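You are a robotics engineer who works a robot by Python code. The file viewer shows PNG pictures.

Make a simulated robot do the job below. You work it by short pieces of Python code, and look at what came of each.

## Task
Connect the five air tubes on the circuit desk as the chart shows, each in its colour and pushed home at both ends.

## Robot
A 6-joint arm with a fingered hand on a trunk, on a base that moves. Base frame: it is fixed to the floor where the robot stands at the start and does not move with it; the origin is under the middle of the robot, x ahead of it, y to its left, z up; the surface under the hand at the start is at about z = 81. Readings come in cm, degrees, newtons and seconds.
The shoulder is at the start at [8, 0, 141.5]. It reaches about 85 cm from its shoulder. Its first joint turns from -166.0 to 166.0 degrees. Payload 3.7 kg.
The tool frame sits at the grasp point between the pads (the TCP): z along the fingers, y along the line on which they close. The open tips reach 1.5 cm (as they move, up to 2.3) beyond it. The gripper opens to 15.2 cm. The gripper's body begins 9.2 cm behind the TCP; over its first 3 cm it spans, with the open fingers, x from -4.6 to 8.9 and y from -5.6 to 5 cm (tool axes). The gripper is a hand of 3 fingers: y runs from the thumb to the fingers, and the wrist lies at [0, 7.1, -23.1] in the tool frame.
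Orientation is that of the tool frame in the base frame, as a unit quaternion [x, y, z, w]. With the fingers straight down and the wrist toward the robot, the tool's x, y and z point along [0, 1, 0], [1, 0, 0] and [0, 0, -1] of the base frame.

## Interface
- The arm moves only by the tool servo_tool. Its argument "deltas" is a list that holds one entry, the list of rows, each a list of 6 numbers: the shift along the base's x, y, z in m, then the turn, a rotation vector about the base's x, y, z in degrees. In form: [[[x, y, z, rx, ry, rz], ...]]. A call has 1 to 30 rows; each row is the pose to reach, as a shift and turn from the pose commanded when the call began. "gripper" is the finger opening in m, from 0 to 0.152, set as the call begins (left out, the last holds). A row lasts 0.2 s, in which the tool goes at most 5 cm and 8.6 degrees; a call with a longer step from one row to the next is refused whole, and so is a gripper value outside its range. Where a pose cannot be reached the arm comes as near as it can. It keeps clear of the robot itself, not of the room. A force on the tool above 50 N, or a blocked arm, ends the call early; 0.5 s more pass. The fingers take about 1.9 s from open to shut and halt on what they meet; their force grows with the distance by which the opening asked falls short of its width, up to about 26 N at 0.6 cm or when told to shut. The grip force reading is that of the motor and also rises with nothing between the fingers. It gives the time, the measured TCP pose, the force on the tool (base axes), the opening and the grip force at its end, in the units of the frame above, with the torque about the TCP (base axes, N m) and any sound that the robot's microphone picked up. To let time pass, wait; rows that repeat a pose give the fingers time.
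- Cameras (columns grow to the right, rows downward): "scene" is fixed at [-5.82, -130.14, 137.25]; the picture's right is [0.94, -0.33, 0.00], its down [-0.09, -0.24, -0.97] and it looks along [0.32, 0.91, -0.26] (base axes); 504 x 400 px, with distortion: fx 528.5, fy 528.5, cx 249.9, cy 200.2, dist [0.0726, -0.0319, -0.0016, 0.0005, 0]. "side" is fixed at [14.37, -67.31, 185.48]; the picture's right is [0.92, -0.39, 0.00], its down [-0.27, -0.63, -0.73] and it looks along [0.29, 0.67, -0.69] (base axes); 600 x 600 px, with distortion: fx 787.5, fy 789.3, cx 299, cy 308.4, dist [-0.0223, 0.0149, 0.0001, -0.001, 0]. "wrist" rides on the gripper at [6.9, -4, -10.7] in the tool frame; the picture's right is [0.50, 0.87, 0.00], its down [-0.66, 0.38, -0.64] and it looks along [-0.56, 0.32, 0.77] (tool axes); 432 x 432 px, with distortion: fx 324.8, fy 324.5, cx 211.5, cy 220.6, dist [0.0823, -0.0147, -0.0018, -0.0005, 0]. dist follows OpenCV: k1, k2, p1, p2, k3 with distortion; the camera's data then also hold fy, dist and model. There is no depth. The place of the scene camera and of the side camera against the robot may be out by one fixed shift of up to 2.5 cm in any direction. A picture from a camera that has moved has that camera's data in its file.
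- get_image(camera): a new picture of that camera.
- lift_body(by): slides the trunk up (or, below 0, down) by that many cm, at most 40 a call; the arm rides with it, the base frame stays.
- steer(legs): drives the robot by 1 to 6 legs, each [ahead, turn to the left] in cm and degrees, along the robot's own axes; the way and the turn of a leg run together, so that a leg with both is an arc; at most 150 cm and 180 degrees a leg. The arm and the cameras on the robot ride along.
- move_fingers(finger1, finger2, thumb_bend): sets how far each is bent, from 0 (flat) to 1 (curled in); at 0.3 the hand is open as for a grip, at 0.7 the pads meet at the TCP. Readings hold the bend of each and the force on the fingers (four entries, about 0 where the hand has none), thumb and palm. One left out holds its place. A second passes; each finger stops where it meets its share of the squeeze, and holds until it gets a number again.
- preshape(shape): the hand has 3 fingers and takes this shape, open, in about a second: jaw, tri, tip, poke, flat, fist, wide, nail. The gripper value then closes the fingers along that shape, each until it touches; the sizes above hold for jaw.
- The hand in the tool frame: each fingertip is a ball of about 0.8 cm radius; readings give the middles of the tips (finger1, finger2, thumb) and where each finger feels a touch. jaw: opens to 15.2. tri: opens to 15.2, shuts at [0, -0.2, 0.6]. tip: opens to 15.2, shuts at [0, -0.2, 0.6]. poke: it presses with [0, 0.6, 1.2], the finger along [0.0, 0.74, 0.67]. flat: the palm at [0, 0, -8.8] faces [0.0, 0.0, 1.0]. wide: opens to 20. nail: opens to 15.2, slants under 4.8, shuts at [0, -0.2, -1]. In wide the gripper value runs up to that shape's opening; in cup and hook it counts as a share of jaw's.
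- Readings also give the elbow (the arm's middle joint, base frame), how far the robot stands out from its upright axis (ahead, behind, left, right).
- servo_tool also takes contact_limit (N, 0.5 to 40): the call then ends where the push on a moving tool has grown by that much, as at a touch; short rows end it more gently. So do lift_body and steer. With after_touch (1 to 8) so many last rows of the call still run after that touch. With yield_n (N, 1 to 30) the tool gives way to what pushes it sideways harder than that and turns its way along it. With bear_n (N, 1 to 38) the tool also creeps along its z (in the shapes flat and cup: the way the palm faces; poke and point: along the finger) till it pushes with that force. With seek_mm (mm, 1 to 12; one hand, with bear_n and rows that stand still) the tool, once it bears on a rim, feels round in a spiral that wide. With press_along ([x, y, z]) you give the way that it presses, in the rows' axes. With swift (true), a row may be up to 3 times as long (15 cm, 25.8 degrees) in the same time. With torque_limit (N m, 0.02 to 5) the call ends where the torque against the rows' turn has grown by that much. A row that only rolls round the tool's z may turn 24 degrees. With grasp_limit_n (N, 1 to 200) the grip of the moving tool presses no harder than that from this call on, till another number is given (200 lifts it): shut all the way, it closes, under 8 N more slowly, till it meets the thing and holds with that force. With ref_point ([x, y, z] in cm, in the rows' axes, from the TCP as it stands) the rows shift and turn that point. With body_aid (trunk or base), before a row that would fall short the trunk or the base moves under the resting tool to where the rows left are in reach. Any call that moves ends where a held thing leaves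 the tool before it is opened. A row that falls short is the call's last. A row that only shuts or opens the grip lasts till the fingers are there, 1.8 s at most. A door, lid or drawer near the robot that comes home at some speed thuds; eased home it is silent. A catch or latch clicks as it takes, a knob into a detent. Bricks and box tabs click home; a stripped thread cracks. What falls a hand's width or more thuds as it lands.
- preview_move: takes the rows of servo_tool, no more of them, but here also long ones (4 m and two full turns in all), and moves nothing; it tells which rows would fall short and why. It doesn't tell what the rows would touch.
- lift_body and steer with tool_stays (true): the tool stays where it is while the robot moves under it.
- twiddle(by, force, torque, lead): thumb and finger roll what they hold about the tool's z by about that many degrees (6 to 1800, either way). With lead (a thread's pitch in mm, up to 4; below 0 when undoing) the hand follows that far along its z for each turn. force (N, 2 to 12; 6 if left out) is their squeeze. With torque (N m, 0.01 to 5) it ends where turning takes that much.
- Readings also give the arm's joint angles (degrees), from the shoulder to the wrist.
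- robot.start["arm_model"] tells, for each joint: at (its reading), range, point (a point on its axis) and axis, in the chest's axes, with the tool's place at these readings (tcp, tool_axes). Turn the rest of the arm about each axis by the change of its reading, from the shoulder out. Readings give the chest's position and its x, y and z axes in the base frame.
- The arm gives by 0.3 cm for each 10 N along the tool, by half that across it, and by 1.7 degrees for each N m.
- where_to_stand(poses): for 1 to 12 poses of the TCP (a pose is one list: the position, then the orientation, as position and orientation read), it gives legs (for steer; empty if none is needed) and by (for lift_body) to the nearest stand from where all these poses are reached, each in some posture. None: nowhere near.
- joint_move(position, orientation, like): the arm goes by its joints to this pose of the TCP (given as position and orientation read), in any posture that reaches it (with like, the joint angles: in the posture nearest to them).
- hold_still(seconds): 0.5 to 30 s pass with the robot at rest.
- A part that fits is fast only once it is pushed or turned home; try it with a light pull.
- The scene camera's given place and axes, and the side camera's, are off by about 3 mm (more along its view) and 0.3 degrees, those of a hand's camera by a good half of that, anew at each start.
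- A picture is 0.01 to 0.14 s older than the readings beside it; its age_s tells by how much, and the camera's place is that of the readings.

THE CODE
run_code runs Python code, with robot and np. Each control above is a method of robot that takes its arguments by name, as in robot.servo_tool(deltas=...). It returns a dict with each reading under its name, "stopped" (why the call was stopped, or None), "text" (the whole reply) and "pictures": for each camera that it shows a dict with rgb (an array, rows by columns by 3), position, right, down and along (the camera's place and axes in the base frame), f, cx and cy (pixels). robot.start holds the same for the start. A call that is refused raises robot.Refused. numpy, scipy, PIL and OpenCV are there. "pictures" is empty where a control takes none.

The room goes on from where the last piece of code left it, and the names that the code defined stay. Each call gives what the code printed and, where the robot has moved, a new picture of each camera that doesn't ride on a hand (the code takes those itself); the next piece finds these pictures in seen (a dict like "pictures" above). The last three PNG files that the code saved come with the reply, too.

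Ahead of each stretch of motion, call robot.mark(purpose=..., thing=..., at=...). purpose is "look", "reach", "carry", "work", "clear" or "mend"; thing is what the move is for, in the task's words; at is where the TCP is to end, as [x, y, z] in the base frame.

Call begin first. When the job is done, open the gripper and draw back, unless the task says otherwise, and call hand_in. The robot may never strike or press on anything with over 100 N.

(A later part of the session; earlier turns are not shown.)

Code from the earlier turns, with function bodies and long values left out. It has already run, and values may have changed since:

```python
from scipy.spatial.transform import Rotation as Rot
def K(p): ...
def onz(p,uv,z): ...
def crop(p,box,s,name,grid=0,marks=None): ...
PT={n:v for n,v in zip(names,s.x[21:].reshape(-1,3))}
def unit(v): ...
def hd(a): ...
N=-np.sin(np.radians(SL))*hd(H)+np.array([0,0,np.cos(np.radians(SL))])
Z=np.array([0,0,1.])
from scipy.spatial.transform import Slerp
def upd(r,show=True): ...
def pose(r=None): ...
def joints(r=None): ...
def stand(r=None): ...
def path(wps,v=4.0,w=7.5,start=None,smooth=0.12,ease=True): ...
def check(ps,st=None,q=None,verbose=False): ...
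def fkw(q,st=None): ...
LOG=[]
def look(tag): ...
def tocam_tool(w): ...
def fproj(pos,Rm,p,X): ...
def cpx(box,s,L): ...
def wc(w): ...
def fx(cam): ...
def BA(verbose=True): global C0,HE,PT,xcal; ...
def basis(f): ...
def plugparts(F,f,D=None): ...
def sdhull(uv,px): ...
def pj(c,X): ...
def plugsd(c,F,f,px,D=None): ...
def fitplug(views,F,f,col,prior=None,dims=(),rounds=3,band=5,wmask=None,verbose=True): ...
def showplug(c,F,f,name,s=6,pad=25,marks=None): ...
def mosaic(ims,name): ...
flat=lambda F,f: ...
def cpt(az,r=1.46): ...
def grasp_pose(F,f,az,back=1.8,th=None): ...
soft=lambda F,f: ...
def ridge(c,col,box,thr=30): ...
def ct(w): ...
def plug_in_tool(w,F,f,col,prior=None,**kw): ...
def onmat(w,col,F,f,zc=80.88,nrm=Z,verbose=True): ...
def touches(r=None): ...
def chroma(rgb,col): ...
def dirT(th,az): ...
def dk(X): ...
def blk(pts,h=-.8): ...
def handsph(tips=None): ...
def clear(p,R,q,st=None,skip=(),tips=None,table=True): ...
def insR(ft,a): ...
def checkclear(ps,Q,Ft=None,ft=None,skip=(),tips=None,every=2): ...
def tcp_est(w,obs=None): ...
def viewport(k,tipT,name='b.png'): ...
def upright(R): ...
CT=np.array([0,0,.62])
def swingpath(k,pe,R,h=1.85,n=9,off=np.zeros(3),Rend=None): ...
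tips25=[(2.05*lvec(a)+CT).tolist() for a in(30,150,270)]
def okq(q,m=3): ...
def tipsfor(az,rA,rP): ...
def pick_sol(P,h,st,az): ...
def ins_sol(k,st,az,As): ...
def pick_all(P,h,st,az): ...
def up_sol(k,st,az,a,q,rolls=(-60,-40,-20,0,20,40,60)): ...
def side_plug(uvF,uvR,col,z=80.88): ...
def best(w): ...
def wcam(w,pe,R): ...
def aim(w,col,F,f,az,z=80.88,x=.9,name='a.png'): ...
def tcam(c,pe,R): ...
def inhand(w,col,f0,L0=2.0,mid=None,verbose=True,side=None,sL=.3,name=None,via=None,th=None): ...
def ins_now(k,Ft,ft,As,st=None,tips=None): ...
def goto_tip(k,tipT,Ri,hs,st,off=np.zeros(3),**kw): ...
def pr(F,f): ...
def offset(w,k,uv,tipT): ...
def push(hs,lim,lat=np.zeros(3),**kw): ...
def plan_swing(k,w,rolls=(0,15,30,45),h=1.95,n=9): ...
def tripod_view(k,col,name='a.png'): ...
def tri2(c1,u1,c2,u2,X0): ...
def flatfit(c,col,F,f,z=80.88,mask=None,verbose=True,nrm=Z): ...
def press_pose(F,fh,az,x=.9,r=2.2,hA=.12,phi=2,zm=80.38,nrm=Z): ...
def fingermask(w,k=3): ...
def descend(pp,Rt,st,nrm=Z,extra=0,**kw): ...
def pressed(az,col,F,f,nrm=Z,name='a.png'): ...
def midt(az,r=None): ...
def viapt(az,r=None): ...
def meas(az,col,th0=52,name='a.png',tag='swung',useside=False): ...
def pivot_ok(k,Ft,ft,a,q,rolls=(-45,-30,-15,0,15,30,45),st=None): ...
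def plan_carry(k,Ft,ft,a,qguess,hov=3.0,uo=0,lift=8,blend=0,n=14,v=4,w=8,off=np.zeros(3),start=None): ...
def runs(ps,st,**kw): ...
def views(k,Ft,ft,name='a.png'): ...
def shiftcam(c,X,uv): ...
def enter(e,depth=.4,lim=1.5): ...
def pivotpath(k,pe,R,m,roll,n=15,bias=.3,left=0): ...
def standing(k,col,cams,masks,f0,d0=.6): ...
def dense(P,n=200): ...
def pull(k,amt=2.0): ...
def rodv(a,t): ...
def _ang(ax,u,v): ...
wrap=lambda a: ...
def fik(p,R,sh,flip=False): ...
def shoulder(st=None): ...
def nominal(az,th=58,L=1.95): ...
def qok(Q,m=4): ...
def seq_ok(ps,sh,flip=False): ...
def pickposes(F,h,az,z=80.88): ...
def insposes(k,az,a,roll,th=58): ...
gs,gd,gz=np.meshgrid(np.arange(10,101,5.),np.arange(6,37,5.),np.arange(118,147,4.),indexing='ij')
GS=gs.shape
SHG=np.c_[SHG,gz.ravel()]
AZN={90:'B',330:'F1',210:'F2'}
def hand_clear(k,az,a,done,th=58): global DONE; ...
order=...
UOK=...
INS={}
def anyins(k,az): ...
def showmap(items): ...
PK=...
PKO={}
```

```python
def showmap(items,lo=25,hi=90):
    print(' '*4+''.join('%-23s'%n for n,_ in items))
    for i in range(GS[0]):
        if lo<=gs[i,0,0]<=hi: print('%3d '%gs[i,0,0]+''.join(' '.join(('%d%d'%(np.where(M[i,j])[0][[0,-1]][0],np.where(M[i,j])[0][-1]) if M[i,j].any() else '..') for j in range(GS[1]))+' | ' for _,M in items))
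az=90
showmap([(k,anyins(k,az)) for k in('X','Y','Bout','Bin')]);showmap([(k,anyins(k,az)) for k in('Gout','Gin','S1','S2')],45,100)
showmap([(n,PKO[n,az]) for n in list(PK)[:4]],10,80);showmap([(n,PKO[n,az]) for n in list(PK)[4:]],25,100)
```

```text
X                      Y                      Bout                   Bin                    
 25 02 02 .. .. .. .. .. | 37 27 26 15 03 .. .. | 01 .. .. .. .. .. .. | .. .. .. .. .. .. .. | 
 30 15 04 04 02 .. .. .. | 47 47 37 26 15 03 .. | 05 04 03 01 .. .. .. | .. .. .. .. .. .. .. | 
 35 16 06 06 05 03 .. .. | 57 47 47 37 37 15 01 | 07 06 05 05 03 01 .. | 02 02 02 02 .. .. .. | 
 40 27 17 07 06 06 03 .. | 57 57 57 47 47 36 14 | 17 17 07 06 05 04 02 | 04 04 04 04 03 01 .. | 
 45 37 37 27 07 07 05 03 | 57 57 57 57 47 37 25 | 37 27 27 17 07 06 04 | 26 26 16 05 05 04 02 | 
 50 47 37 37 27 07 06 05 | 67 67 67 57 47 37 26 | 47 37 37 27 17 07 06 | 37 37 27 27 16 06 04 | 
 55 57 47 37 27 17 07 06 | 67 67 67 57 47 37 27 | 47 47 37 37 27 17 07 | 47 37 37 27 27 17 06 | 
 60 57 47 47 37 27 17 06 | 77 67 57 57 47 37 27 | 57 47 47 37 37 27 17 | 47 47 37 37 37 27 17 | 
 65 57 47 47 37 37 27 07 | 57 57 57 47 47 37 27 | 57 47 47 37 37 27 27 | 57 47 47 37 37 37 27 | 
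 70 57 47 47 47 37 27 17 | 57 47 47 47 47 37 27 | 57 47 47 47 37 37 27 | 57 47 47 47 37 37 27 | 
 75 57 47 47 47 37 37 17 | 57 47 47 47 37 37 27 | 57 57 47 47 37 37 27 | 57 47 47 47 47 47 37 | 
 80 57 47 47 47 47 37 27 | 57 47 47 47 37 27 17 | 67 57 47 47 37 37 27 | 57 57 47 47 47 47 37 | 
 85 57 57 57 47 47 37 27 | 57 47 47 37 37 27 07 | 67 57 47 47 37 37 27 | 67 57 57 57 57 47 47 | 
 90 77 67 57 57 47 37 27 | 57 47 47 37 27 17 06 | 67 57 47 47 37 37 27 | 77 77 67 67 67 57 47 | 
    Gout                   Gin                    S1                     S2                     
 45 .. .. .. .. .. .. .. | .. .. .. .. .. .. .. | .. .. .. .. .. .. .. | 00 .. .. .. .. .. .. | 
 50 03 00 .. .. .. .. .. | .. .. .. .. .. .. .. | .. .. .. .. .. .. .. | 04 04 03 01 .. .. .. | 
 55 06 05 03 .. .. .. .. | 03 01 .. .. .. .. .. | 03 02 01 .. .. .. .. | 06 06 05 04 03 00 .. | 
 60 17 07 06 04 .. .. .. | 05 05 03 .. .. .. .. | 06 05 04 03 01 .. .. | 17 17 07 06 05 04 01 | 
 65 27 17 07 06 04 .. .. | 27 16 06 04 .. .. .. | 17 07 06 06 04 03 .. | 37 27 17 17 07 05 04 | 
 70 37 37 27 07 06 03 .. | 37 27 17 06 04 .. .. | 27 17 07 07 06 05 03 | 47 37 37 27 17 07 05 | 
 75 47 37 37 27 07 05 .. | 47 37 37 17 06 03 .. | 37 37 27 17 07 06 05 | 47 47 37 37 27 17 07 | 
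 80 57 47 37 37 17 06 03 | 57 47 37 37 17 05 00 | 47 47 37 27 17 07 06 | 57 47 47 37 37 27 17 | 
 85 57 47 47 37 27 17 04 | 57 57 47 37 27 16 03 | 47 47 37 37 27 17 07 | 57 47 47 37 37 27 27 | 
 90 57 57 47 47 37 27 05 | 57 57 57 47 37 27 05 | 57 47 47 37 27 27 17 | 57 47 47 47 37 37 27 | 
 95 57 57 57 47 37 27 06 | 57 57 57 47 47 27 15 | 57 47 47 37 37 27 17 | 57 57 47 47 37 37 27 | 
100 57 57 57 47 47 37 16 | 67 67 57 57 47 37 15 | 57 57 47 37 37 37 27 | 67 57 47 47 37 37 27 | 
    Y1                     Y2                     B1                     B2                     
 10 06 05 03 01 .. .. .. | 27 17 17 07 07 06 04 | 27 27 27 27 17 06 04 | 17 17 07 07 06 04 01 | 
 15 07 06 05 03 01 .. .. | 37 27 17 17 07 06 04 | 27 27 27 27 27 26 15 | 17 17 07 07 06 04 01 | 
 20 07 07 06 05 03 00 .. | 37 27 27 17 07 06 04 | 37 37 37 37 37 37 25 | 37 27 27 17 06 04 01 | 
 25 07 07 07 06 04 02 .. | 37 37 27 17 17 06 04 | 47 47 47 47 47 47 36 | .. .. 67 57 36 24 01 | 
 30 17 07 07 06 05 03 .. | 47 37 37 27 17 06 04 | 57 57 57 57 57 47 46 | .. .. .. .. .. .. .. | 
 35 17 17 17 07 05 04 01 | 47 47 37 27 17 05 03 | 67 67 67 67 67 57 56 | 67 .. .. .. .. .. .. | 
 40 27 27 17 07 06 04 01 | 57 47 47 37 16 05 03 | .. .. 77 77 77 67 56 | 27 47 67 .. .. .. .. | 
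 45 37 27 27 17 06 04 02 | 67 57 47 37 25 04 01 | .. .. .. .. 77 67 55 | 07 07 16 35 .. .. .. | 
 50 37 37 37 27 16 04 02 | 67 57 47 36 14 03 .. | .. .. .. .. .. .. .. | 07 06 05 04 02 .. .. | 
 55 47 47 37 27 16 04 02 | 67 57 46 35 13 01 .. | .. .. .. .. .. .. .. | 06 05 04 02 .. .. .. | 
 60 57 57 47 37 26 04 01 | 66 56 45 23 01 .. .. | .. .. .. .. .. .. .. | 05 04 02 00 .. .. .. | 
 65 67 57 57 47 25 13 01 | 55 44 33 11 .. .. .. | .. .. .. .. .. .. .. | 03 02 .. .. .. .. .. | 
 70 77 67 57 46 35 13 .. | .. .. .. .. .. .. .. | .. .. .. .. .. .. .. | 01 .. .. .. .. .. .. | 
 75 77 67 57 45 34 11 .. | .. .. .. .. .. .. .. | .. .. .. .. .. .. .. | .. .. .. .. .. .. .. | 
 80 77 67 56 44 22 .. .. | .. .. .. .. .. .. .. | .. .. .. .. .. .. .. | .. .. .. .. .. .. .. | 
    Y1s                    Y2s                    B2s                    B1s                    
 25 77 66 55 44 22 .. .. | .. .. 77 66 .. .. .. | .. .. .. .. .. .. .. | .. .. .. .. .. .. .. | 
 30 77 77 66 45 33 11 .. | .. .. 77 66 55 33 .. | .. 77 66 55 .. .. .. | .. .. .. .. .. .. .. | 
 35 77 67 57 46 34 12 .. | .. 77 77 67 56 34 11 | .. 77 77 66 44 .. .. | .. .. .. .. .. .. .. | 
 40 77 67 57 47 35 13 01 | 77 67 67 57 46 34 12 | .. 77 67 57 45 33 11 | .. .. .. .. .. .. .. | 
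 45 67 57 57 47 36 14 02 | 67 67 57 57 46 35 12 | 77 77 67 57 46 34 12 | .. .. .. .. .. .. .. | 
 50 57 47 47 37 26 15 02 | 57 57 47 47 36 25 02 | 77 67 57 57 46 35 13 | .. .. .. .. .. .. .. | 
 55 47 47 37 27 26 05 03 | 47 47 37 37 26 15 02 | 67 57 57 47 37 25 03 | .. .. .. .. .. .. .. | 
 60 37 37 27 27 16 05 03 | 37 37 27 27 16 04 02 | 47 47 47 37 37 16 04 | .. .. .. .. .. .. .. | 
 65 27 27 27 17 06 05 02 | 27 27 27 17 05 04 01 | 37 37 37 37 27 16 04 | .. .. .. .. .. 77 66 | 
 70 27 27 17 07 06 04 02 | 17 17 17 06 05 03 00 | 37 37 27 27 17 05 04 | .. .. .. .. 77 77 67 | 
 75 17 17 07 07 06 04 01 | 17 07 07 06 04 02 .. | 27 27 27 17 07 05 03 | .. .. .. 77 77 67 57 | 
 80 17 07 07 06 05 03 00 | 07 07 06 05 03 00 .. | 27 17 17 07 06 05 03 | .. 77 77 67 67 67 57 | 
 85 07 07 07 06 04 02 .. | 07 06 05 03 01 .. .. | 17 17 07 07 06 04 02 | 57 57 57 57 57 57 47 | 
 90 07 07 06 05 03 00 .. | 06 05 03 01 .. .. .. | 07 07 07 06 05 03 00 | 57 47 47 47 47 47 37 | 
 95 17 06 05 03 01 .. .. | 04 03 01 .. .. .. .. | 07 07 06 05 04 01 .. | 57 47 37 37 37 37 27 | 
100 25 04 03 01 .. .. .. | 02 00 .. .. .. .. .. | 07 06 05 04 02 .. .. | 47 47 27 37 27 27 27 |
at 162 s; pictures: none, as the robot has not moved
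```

```python
sh0=shoulder();ZS=np.arange(122,147,2.);SHZ=np.c_[np.tile(sh0[:2],(len(ZS),1)),ZS]
def zr(ok): return '%d-%d'%(ZS[ok][0],ZS[ok][-1]) if ok.any() else '   -   '
for h in range(-180,180,15):
    o=[]
    for az in(90,330,210):
        ok,Qs=seq_ok(pickposes((53,27),h,az),SHZ);o.append(AZN[az]+' '+zr(ok)+(' j6 %4d'%Qs[-1][ok][0,5] if ok.any() else ' '*8))
    print('%5d'%h,'  '.join(o))
for k in('X','Gout','Bout','Y'):
    for az in(90,330,210):
        o=[]
        for a in UOK[k]:
            ok=np.zeros(len(ZS),bool)
            for ro in(-45,-30,-15,0,15,30,45): ok|=seq_ok(insposes(k,az,a,ro),SHZ)[0]
            if ok.any(): o.append('%d:%s(j6 %d)'%(a,zr(ok),fik(*insposes(k,az,a,0)[1],SHZ[ok][:1])[0,5]))
        print(k,AZN[az],' '.join(o))
```

```text
-180 B    -             F1 122-146 j6  133  F2 124-146 j6 -120
 -165 B    -             F1 126-144 j6  116  F2 122-146 j6 -134
 -150 B    -             F1 130-142 j6   99  F2 122-146 j6 -147
 -135 B    -             F1 136-142 j6   77  F2 122-146 j6 -159
 -120 B    -             F1 140-140 j6   55  F2 146-146 j6 -163
 -105 B 140-140 j6  -52  F1    -             F2    -           
  -90 B 136-142 j6  -76  F1    -             F2 122-146 j6  159
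  -75 B 130-144 j6  -98  F1    -             F2 122-146 j6  146
  -60 B 126-146 j6 -116  F1    -             F2 122-146 j6  134
  -45 B 122-146 j6 -133  F1    -             F2 126-146 j6  117
  -30 B 122-146 j6 -146  F1    -             F2 130-146 j6   99
  -15 B 122-146 j6 -159  F1    -             F2 136-144 j6   78
    0 B    -             F1    -             F2 140-144 j6   58
   15 B 142-146 j6  165  F1 140-144 j6  -60  F2    -           
   30 B 122-146 j6  157  F1 136-146 j6  -79  F2    -           
   45 B 122-146 j6  144  F1 130-146 j6 -101  F2    -           
   60 B 122-146 j6  132  F1 124-146 j6 -121  F2    -           
   75 B 126-146 j6  114  F1 122-146 j6 -135  F2    -           
   90 B 132-144 j6   93  F1 122-146 j6 -148  F2    -           
  105 B 136-142 j6   74  F1 122-146 j6 -161  F2    -           
  120 B    -             F1    -             F2    -           
  135 B    -             F1 138-146 j6  165  F2 138-140 j6  -62
  150 B    -             F1 122-146 j6  158  F2 134-142 j6  -82
  165 B    -             F1 122-146 j6  145  F2 130-144 j6 -100
X B 120:128-146(j6 102) 135:130-146(j6 90) 165:136-146(j6 66) 180:140-146(j6 51)
X F1 120:122-138(j6 -142) 135:122-142(j6 -147) 165:126-146(j6 -143) 180:122-124(j6 143)
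X F2 165:122-142(j6 -46) 180:122-144(j6 -49)
Gout B 165:122-132(j6 72) 180:122-132(j6 51) 195:122-126(j6 32)
Gout F1 165:122-130(j6 -140) 180:124-136(j6 -152) 195:122-126(j6 125) 210:122-138(j6 72)
Gout F2 195:122-130(j6 -39) 210:122-136(j6 -49)
Bout B 135:130-146(j6 104) 150:130-146(j6 90) 165:134-146(j6 80) 180:136-146(j6 66) 195:140-146(j6 51) 210:144-146(j6 28) 240:142-146(j6 -38) 270:134-146(j6 -76)
Bout F1 135:122-138(j6 -143) 150:122-142(j6 -147) 165:122-144(j6 -151) 180:126-146(j6 -138) 195:122-122(j6 97) 210:124-146(j6 38) 240:122-146(j6 47) 270:146-146(j6 -10)
Bout F2 180:122-142(j6 -46) 195:122-144(j6 -47) 210:122-146(j6 -48) 240:122-122(j6 -131) 270:122-146(j6 150)
Y B 180:144-146(j6 38) 210:144-146(j6 -29) 225:140-146(j6 -54) 240:136-146(j6 -70)
Y F1 180:124-146(j6 41) 195:124-146(j6 41) 210:124-146(j6 43) 225:124-146(j6 44) 240:142-146(j6 1)
Y F2 180:122-146(j6 -48) 195:122-146(j6 -48) 210:124-146(j6 -41) 225:132-138(j6 89) 240:124-146(j6 145)
at 162 s; pictures: none, as the robot has not moved
```

```python
def release(k,h=5.5):
    p0,R0=pose();robot.mark(purpose='clear',thing='plug in '+k,at=(p0+h*N).tolist())
    hs=[-.4,-.5,-.3]+list(np.array([.08,.35,.72,1])*(h-.6))
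    return upd(robot.servo_tool(deltas=[[[*(x*N/100).tolist(),0,0,0] for x in hs]],gripper=0.0245,grasp_limit_n=20))
r=release('cylinder IN',6)
w=look('left Cyl');im=crop(w,(130,90,300,260),5,None,10)
sd_=fx('side')
Ya,fa=flatfit(sd_,'y',np.array([49.44,30.09,80.88]),hd(86));Yb,fb=flatfit(sd_,'y',np.array([53.43,29.85,80.88]),hd(86))
pp_,Rt=press_pose(Ya,fa,90,r=2.0,x=.92)
robot.mark(purpose='reach',thing='yellow tube, first plug',at=pp_.tolist())
r=upd(robot.lift_body(by=6.5));print(stand())
mosaic([im,crop(fx('side'),(150,140,320,360),4,None,10)],'a.png')
```

```text
{'stopped': None, 'time': 163.6, 'position': [46.65, 65.43, 100.18], 'wrist_force': [-0.3, -0.1, 0.4], 'moment': [0.02, 0.01, -0.02], 'finger_gap': 2.38, 'grasp_force': 0.1, 'bend': [0.63, 0.63, 0.64], 'finger forces': [0.1, 0.0, 0.0, 0.0, 0.1, 0.0], 'fingertips': [[1.81, 1.06, 0.72], [-1.75, 1.09, 0.6], [0.03, -2.01, 0.61]], 'joint angles': [23.6, 51.8, 0.0, 80.0, 31.0, -109.6, 104.5]}
  > joints allow a turn about the tool's z of: [70.0, -10.0]
F [49.36 29.97 80.88] f [ 8.52 99.64  0.03] head 85.1 rms 0.7 {}
F [53.37 29.76 80.88] f [ 7.47 99.72  0.03] head 85.7 rms 0.7 {}
{'stopped': None, 'time': 165.0, 'position': [46.8, 65.42, 106.62], 'wrist_force': [-0.4, 0.5, -0.3], 'moment': [-0.01, 0.0, 0.01], 'finger_gap': 2.38, 'grasp_force': 0.1, 'bend': [0.63, 0.63, 0.64], 'finger forces': [0.0, 0.0, 0.1, 0.1, 0.0, 0.1], 'fingertips': [[1.81, 1.06, 0.72], [-1.75, 1.09, 0.6], [0.03, -2.01, 0.61]], 'joint angles': [23.6, 52.1, 0.0, 79.8, 31.0, -109.8, 104.6]}
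(5.37, 14.36, np.float64(69.55527499052464), 132.73)
at 165 s; pictures: scene, side, a.png
```

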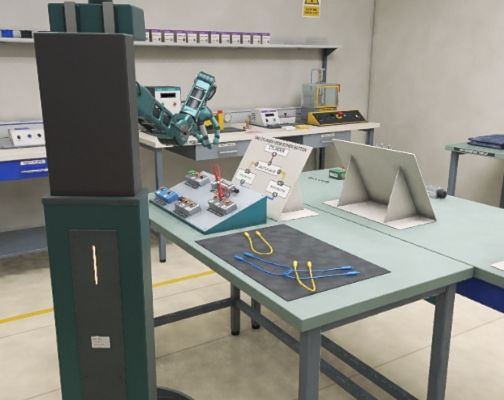

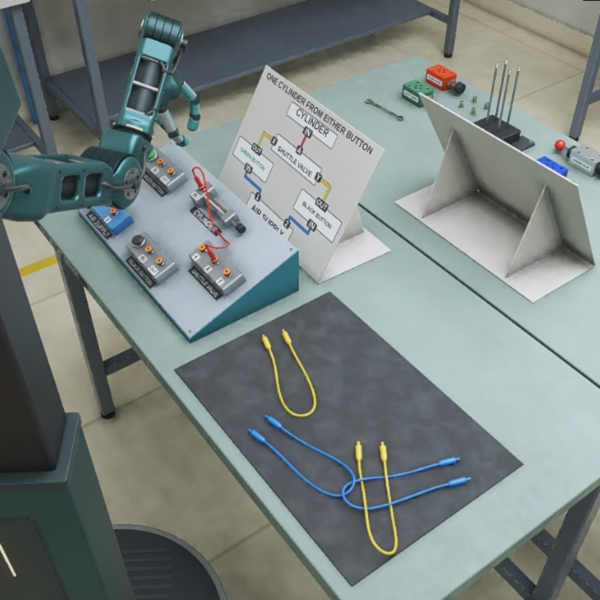

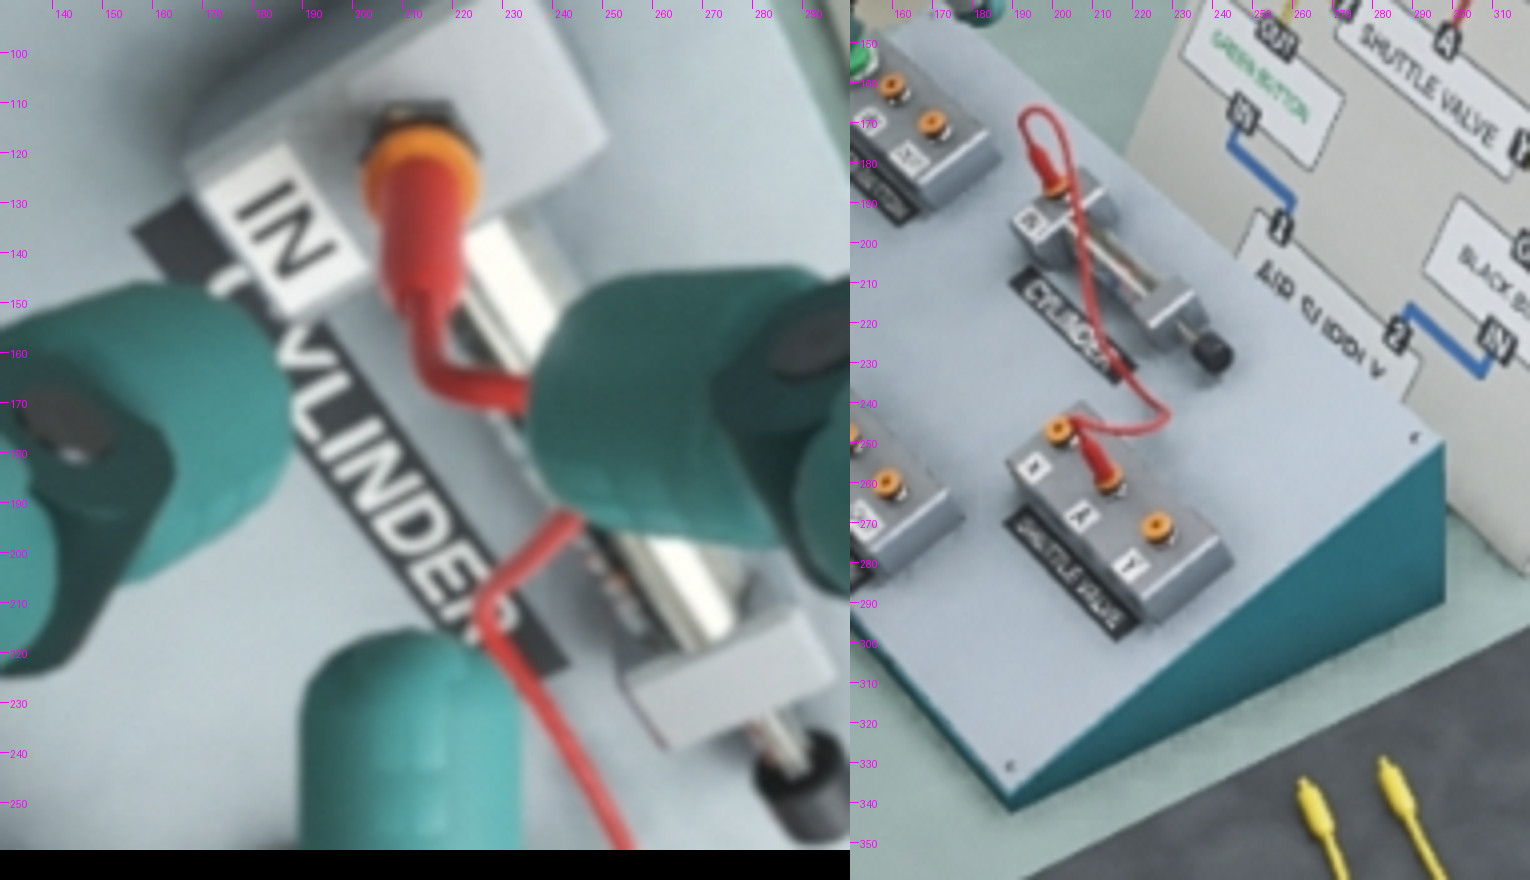

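```python
def plan_reach(p1,R1,lift=6,blend=0,n=14,v=4.2,w=8,flip=False,tips=None,pre=None,skew=1.):
    st=best(look('start'));qb=fik(p1,R1,shoulder(),flip)[0];qb[0]=wrap(qb[0]+stand()[2]);print('end q',qb.round())
    qa=joints();ea=st[0]-fkw(qa)[0];eb=p1-fkw(qb)[0];W=[]
    for t in np.linspace(0,1,n+1)[1:]:
        p,R=fkw(qa+(qb-qa)*t);p=p+ea*(1-t)+eb*t;p=(1-blend)*p+blend*(st[0]+(p1-st[0])*t)+Z*lift*np.sin(np.pi*t**skew);W.append((p,R))
    ps=path(W,v=v,w=w,start=st);wv,Q=check(ps);checkclear(ps,Q,tips=tips or tips25,every=1)
    print('h over ports',np.array([dk(p+R@CT)[0] for p,R in ps[::2]]).round(0).astype(int).tolist());return ps,st
print(fik(pp_,Rt,shoulder()),clear(pp_,Rt,fik(pp_,Rt,shoulder())[0]+[69.5,0,0,0,0,0],tips=tips25,table=False))
ps,st_=plan_reach(pp_+2.6*Z,Rt,lift=7,skew=1.8)
```

```text
[[  1.19  18.66  86.22  42.49 -98.58 102.75]] [(3.1, 'box5', 18), (4.5, 'box3', 18), (6.2, 'Y', 18)]
end q [  71.   19.   91.   43. -102.  106.]
rows 14 worst 0.0 maxstep 4.0 min [  24.   19.   80.   31. -114.  105.] max [  71.   52.   96.   43. -102.  114.] end [  71.   19.   91.   43. -102.  106.]
clear [((2.7, 'table', 0), 13), ((3.8, 'box5', 16), 11), ((3.8, 'table', 7), 12), ((3.9, 'box3', 16), 10)]
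h over ports [[22, 11, 13], [16, 12, 10], [9, 12, 7], [2, 10, 6], [-5, 7, 4], [-9, 3, 0], [-12, -1, -4]]
at 165 s; pictures: none, as the robot has not moved
```

```python
ps,st_=plan_reach(pp_+2.6*Z,Rt,lift=5.5,skew=1.8)
r=runs(ps,st_)
def aim(col,F,f,az,z=80.88,nrm=Z,name='a.png',x=.92,r=2.0):
    w=look('hover');pe,R=best(w);c=wcam(w,pe,R);F,f=flatfit(c,col,F,f,z,fingermask(w),nrm=nrm);f=unit(f-(f@nrm)*nrm)
    pp,Rt=press_pose(F,f,az,x=x,r=r,zm=z-.5,nrm=nrm);print('shift',pp-pe,'turn',np.degrees(Rot.from_matrix(Rt@R.T).as_rotvec()))
    if name: showplug(c,F,f,name,5,50)
    return F,f,pp,Rt,(pe,R)
F_,f_,pp_,Rt,st_=aim('y',Ya,fa,90)
```

```text
end q [  71.   19.   91.   43. -102.  106.]
rows 13 worst 0.0 maxstep 5.0 min [  24.   19.   80.   31. -112.  105.] max [  71.   52.   94.   43. -102.  112.] end [  71.   19.   91.   43. -102.  106.]
clear [((2.7, 'table', 0), 12), ((3.4, 'box3', 15), 9), ((3.5, 'box5', 16), 10), ((3.8, 'box5', 16), 11)]
h over ports [[22, 11, 13], [16, 12, 9], [8, 11, 6], [1, 9, 5], [-6, 6, 2], [-11, 1, -2], [-13, -2, -5]]
{'stopped': None, 'time': 168.0, 'position': [49.29, 29.15, 84.66], 'wrist_force': [0.4, 0.5, 0.2], 'moment': [-0.02, -0.01, -0.03], 'finger_gap': 2.38, 'grasp_force': 0.0, 'bend': [0.63, 0.63, 0.64], 'finger forces': [0.0, 0.1, 0.0, 0.0, 0.1, 0.0], 'fingertips': [[1.81, 1.06, 0.72], [-1.75, 1.09, 0.6], [0.03, -2.01, 0.61]], 'joint angles': [70.6, 19.6, 0.0, 90.5, 43.6, -102.2, 106.5]}
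  > joints allow a turn about the tool's z of: [60.0, -20.0]
F [49.4  30.06 80.88] f [ 6.93 99.76 -0.05] head 86.0 rms 0.63 {}
shift [ 0.07 -0.15 -2.62] turn [-0.37  0.01  0.92]
at 168 s; pictures: scene, side, a.png
```

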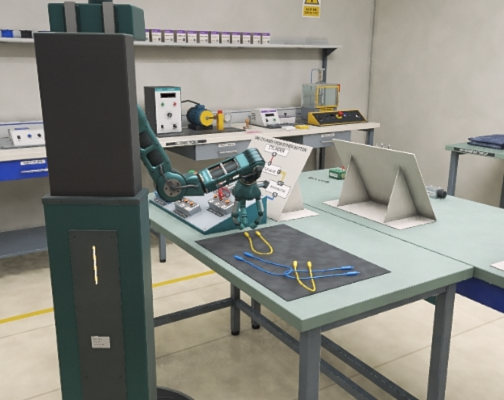

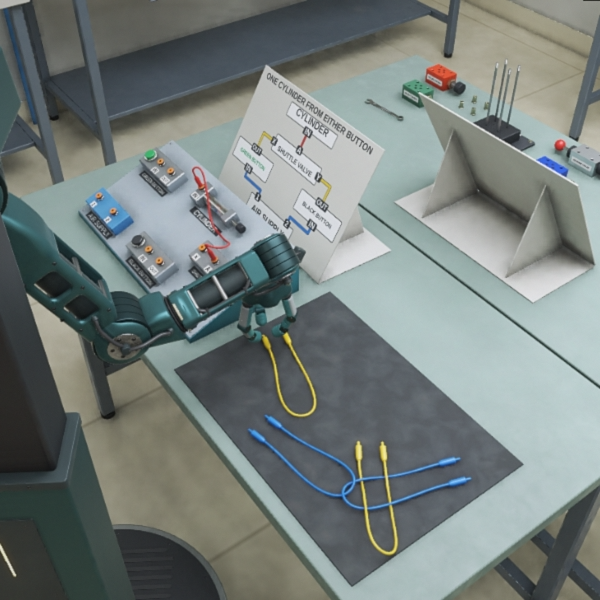

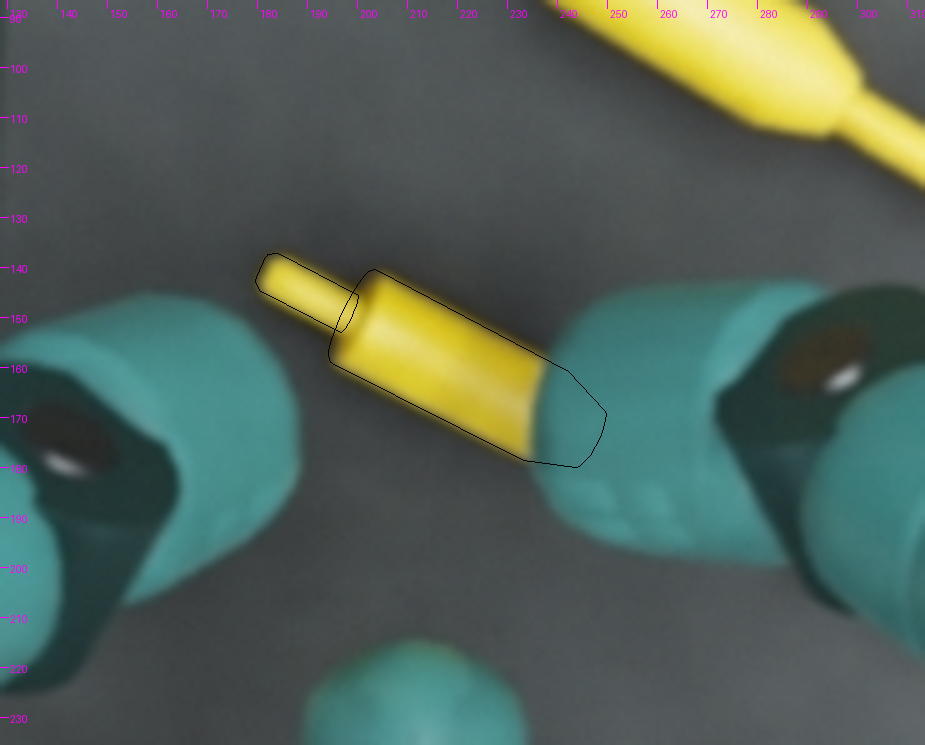

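```python
r=descend(pp_,Rt,st_)
pressed(90,'y',F_,f_)
```

```text
{'stopped': "stopped in row 8: the force on the tool changed by as much as was asked; the commanded pose now lies on the row's line, as far along as the tool got", 'time': 170.4, 'position': [49.38, 28.69, 81.97], 'wrist_force': [-0.2, 1.1, 1.2], 'moment': [0.01, -0.02, 0.01], 'finger_gap': 2.41, 'grasp_force': 0.1, 'bend': [0.63, 0.63, 0.64], 'finger forces': [0.0, 0.1, 0.0, 0.0, 1.3, 0.1], 'fingertips': [[1.81, 1.06, 0.72], [-1.75, 1.09, 0.6], [0.1, -2.11, 0.57]], 'joint angles': [70.8, 19.3, 0.0, 85.1, 42.6, -99.0, 101.7]}
  > touch: [-, -, [-0.16, -1.86, 1.23]]
  > joints allow a turn about the tool's z of: [70.0, -30.0]
  > stopped in row 8: the force on the tool changed by as much as was asked; the commanded pose now lies on the row's line, as far along as the tool got
moved -0.05 -0.04 yaw 1.5
  ahead -2.30 left -1.80 h 0.69
  ahead -2.35 left 1.76 h 0.81
  ahead 0.85 left -0.08 h 0.94
at 171 s; pictures: scene, side, a.png
```

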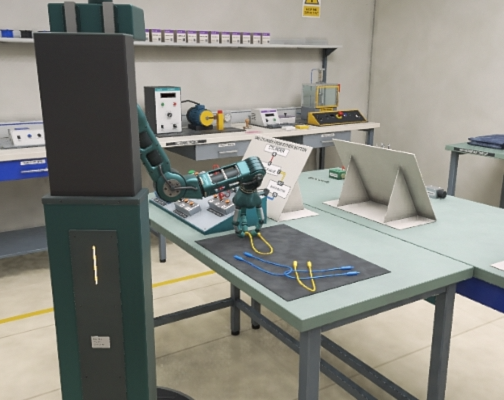

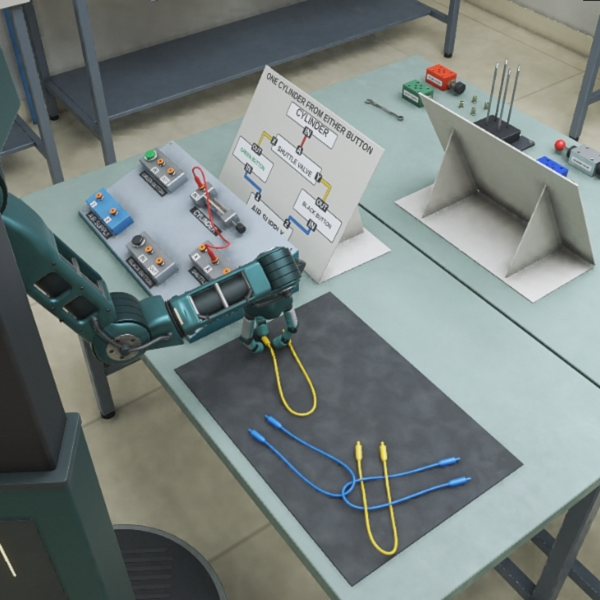

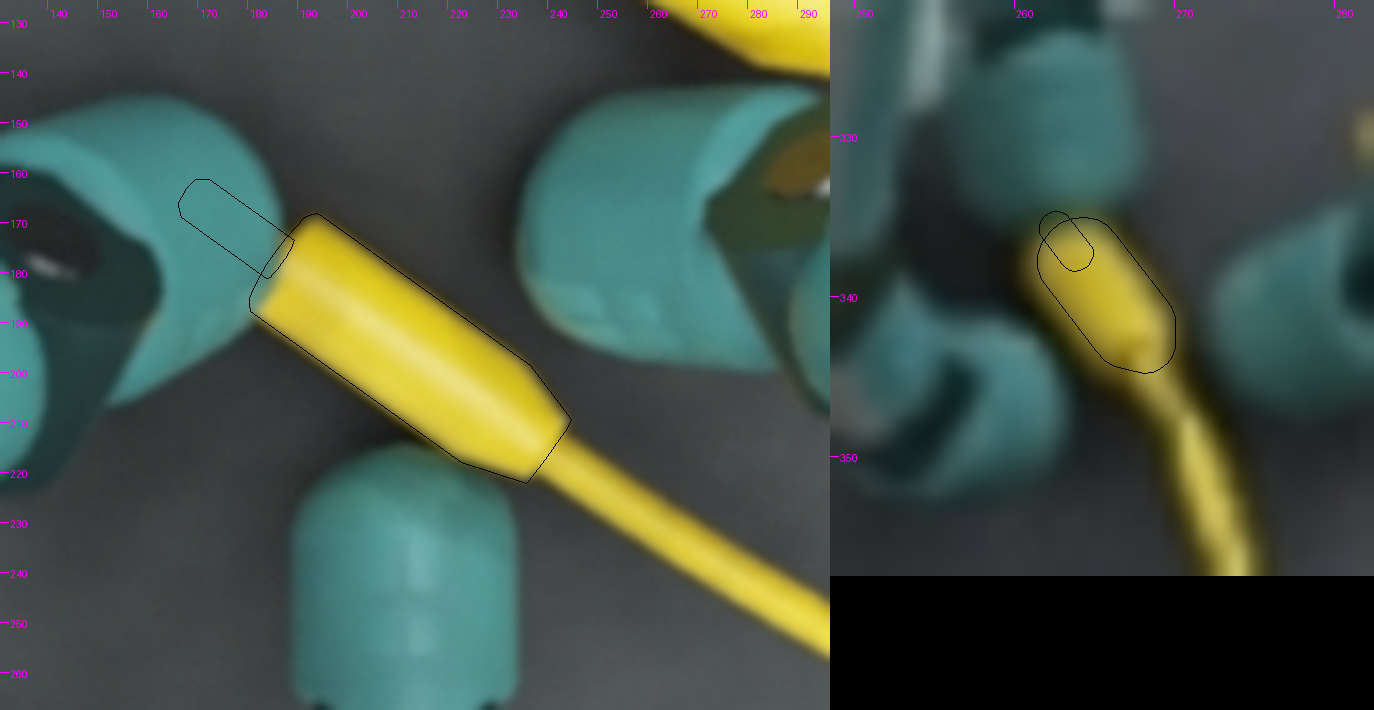

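```python
def pinchB(what,k,nrm=Z,lift=2.5,th=.68):
    r=upd(robot.move_fingers(finger1=.70,finger2=.70));ims=[crop(look('pinched'),(150,120,290,260),4,None,10)];ff=r['finger forces']
    if ff[1]>2 and ff[0]>2:
        robot.mark(purpose='carry',thing=what,at=(PT[k]+2.5*N).tolist())
        r=upd(robot.servo_tool(deltas=[[[*(h*lift*nrm/100).tolist(),0,0,0] for h in(.16,.48,.8,1)]]));ims.append(crop(look('lifted'),(150,120,290,260),4,None,10));ff=r['finger forces']
        if ff[1]>3 and ff[0]>3:
            r=upd(robot.move_fingers(thumb_bend=th));ims.append(crop(look('swung'),(150,120,290,260),4,None,10))
    mosaic(ims,'b.png');return r
r=pinchB('yellow tube to shuttle valve X','X')
Ft,ft=meas(90,'y')
```

```text
{'stopped': None, 'time': 171.8, 'position': [49.56, 28.85, 82.14], 'wrist_force': [0.7, -2.1, 4.3], 'moment': [0.01, -0.06, -0.02], 'finger_gap': 1.45, 'grasp_force': 9.7, 'bend': [0.67, 0.67, 0.63], 'finger forces': [9.4, 8.2, 0.1, 0.1, 2.2, 0.1], 'fingertips': [[1.13, 0.63, 0.91], [-1.01, 0.53, 0.78], [0.1, -2.11, 0.57]], 'joint angles': [70.8, 19.3, 0.0, 85.5, 42.5, -99.2, 101.8]}
  > mean force: [1.06, -0.15, 3.81]
  > touch: [[0.66, 0.7, 1.2], [-0.36, 0.65, 1.04], [-0.01, -2.14, 1.39]]
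{'stopped': None, 'time': 173.1, 'position': [49.42, 28.63, 84.51], 'wrist_force': [0.4, 0.1, -0.3], 'moment': [-0.01, 0.0, 0.01], 'finger_gap': 1.42, 'grasp_force': 4.4, 'bend': [0.67, 0.67, 0.63], 'finger forces': [4.0, 4.1, 0.0, 0.0, 0.8, 0.1], 'fingertips': [[1.09, 0.51, 0.79], [-1.12, 0.54, 0.89], [0.1, -2.11, 0.57]], 'joint angles': [71.0, 19.8, 0.0, 89.8, 43.3, -103.0, 105.2]}
  > touch: [[0.52, 0.7, 0.94], [-0.56, 0.63, 0.97], [-0.01, -2.06, 1.42]]
  > joints allow a turn about the tool's z of: [70.0, -20.0]
{'stopped': None, 'time': 174.0, 'position': [49.44, 28.63, 84.5], 'wrist_force': [0.2, 0.1, -0.6], 'moment': [-0.03, 0.0, -0.02], 'finger_gap': 1.14, 'grasp_force': 8.6, 'bend': [0.68, 0.68, 0.67], 'finger forces': [6.6, 6.9, 0.0, 0.1, 4.3, 0.0], 'fingertips': [[0.94, 0.6, 0.68], [-1.0, 0.69, 0.64], [0.06, -1.77, 0.85]], 'joint angles': [71.0, 19.8, 0.0, 89.8, 43.3, -103.0, 105.2]}
  > mean force: [0.1, 0.18, -0.28]
  > touch: [[0.54, 0.68, 0.94], [-0.48, 0.55, 0.91], [-0.07, -1.65, 1.43]]
mid [0.03 0.61 0.93] via [-0.17 -1.56  1.86]
F [ 0.39 -1.22  0.78] tip [ 0.55 -2.06  0.73] theta 93.2 az -78.9 L 1.88 off [ 0.   -0.    0.04]
at 174 s; pictures: scene, side, b.png, a.png
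```

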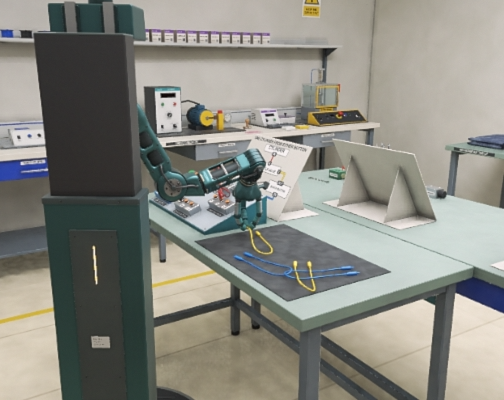

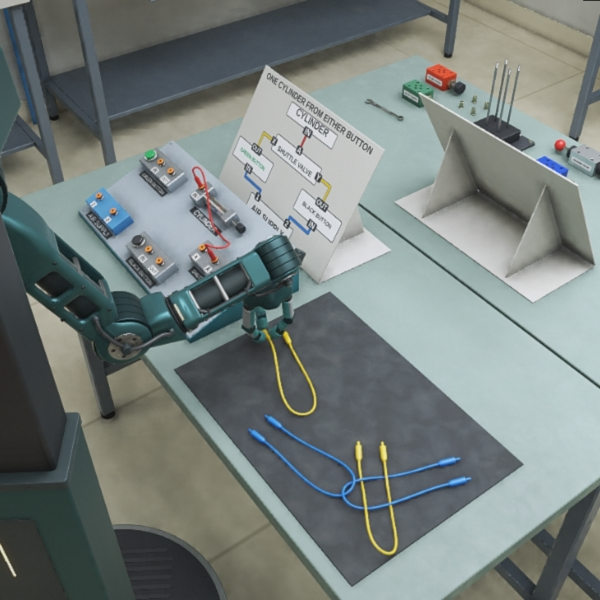

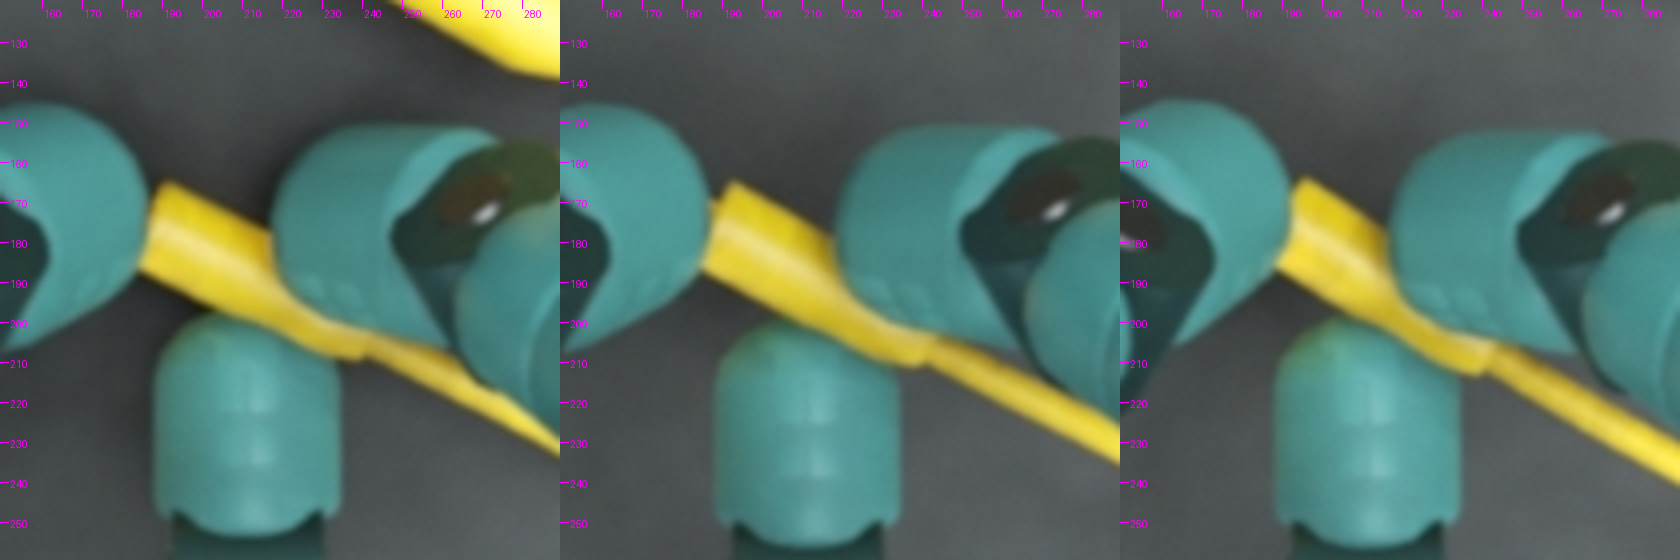

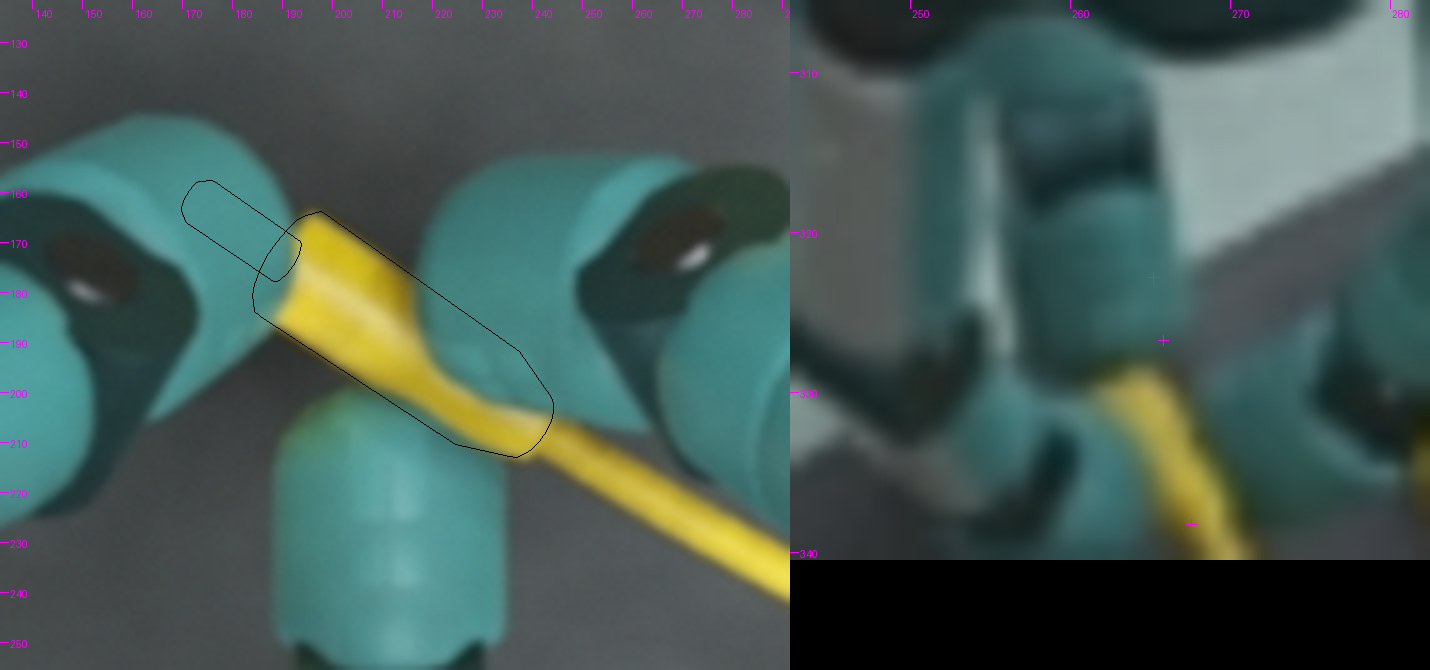

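```python
r=upd(robot.move_fingers(thumb_bend=.692))
w=look('swung');crop(w,(150,120,290,260),5,'b.png',10)
```

```text
{'stopped': None, 'time': 175.2, 'position': [49.43, 28.64, 84.5], 'wrist_force': [0.1, 0.0, 0.3], 'moment': [-0.01, 0.02, -0.01], 'finger_gap': 0.17, 'grasp_force': 0.1, 'bend': [0.7, 0.7, 0.69], 'finger forces': [0.0, 0.0, 0.0, 0.0, 0.1, 0.1], 'fingertips': [[0.8, 0.39, 0.58], [-0.79, 0.39, 0.58], [0.03, -1.0, 0.52]], 'joint angles': [71.0, 19.8, 0.0, 89.8, 43.2, -103.0, 105.2]}
  > mean force: [-0.02, 0.1, -0.18]
at 175 s; pictures: scene, side, b.png
```

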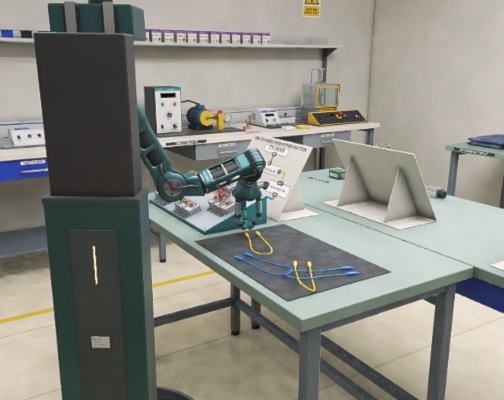

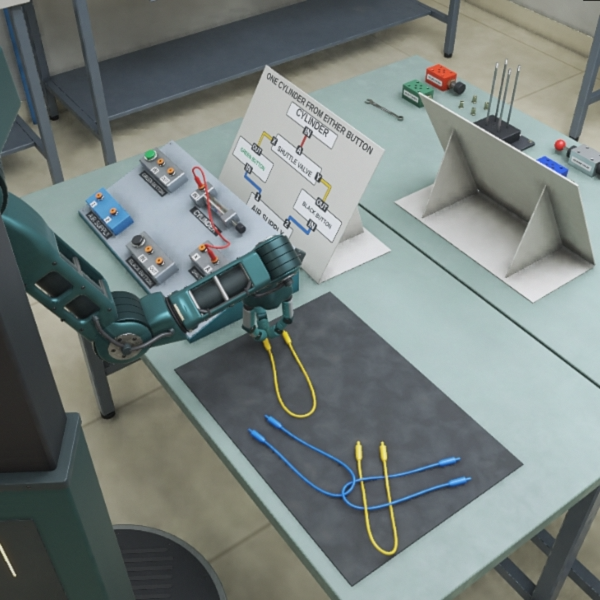

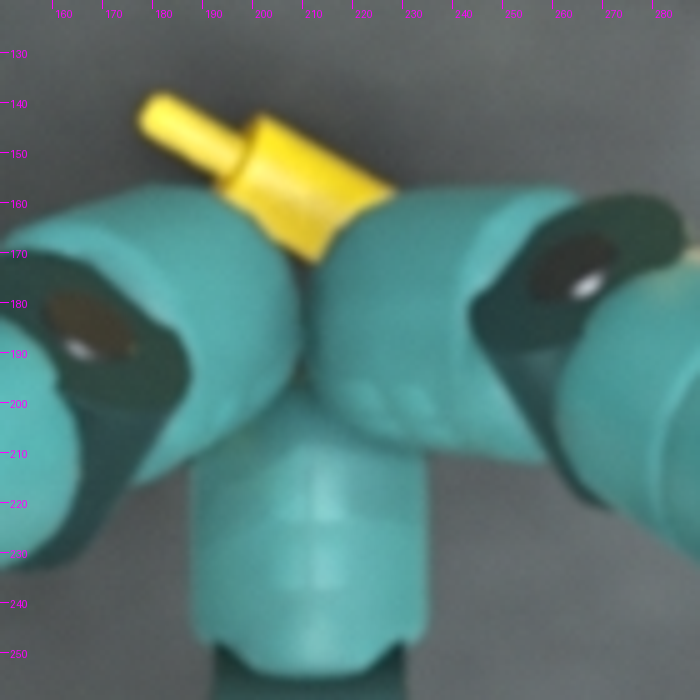

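```python
robot.mark(purpose='mend',thing='yellow tube: pick the dropped plug up again',at=pp_.tolist())
w=look('dropped');pe,R=best(w);c=wcam(w,pe,R)
Fg=onz(c,(200,151),80.88)
F_,f_=flatfit(c,'y',Fg,f_,mask=fingermask(w));Fs_,fs_=flatfit(fx('side'),'y',F_,f_,mask=fingermask(fx('side'),1))
pp_,Rt=press_pose(F_,unit(np.r_[f_[:2],0]),90,r=2.0,x=.92,phi=0);print(pp_-pe)
ps=path([(pp_+1.9*Z,Rt)],v=.3,w=1,start=(pe,R),ease=False)
ps=[(pe,R)]+[(pe+(pp_+1.9*Z-pe)*t,Slerp([0,1],Rot.from_matrix([R,Rt]))(t).as_matrix()) for t in(.4,.8,1,1)]
r=runs(ps,(pe,R),gripper=.0245)
F_,f_,pp_,Rt,st_=aim('y',F_,f_,90)
```

```text
F [49.49 29.69 80.88] f [ 7.67 99.71 -0.  ] head 85.6 rms 0.6 {}
F [49.38 29.22 80.88] f [12.54 99.21  0.02] head 82.8 rms 0.67 {}
[ 0.03 -0.03 -2.34]
{'stopped': None, 'time': 176.3, 'position': [49.32, 28.71, 84.01], 'wrist_force': [-0.2, -0.3, 0.8], 'moment': [0.01, -0.01, 0.0], 'finger_gap': 2.41, 'grasp_force': 0.1, 'bend': [0.64, 0.64, 0.64], 'finger forces': [0.0, 0.0, 0.0, 0.1, 0.0, 0.1], 'fingertips': [[1.79, 1.03, 0.61], [-1.77, 1.03, 0.69], [0.02, -2.08, 0.62]], 'joint angles': [69.9, 19.8, 0.0, 89.4, 41.1, -101.9, 105.8]}
  > joints allow a turn about the tool's z of: [70.0, -20.0]
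F [49.35 29.67 80.88] f [12.5  99.22 -0.07] head 82.8 rms 0.6 {}
shift [-0.12 -0.13 -2.  ] turn [ 1.96 -0.32 -2.57]
at 176 s; pictures: scene, side, a.png
```

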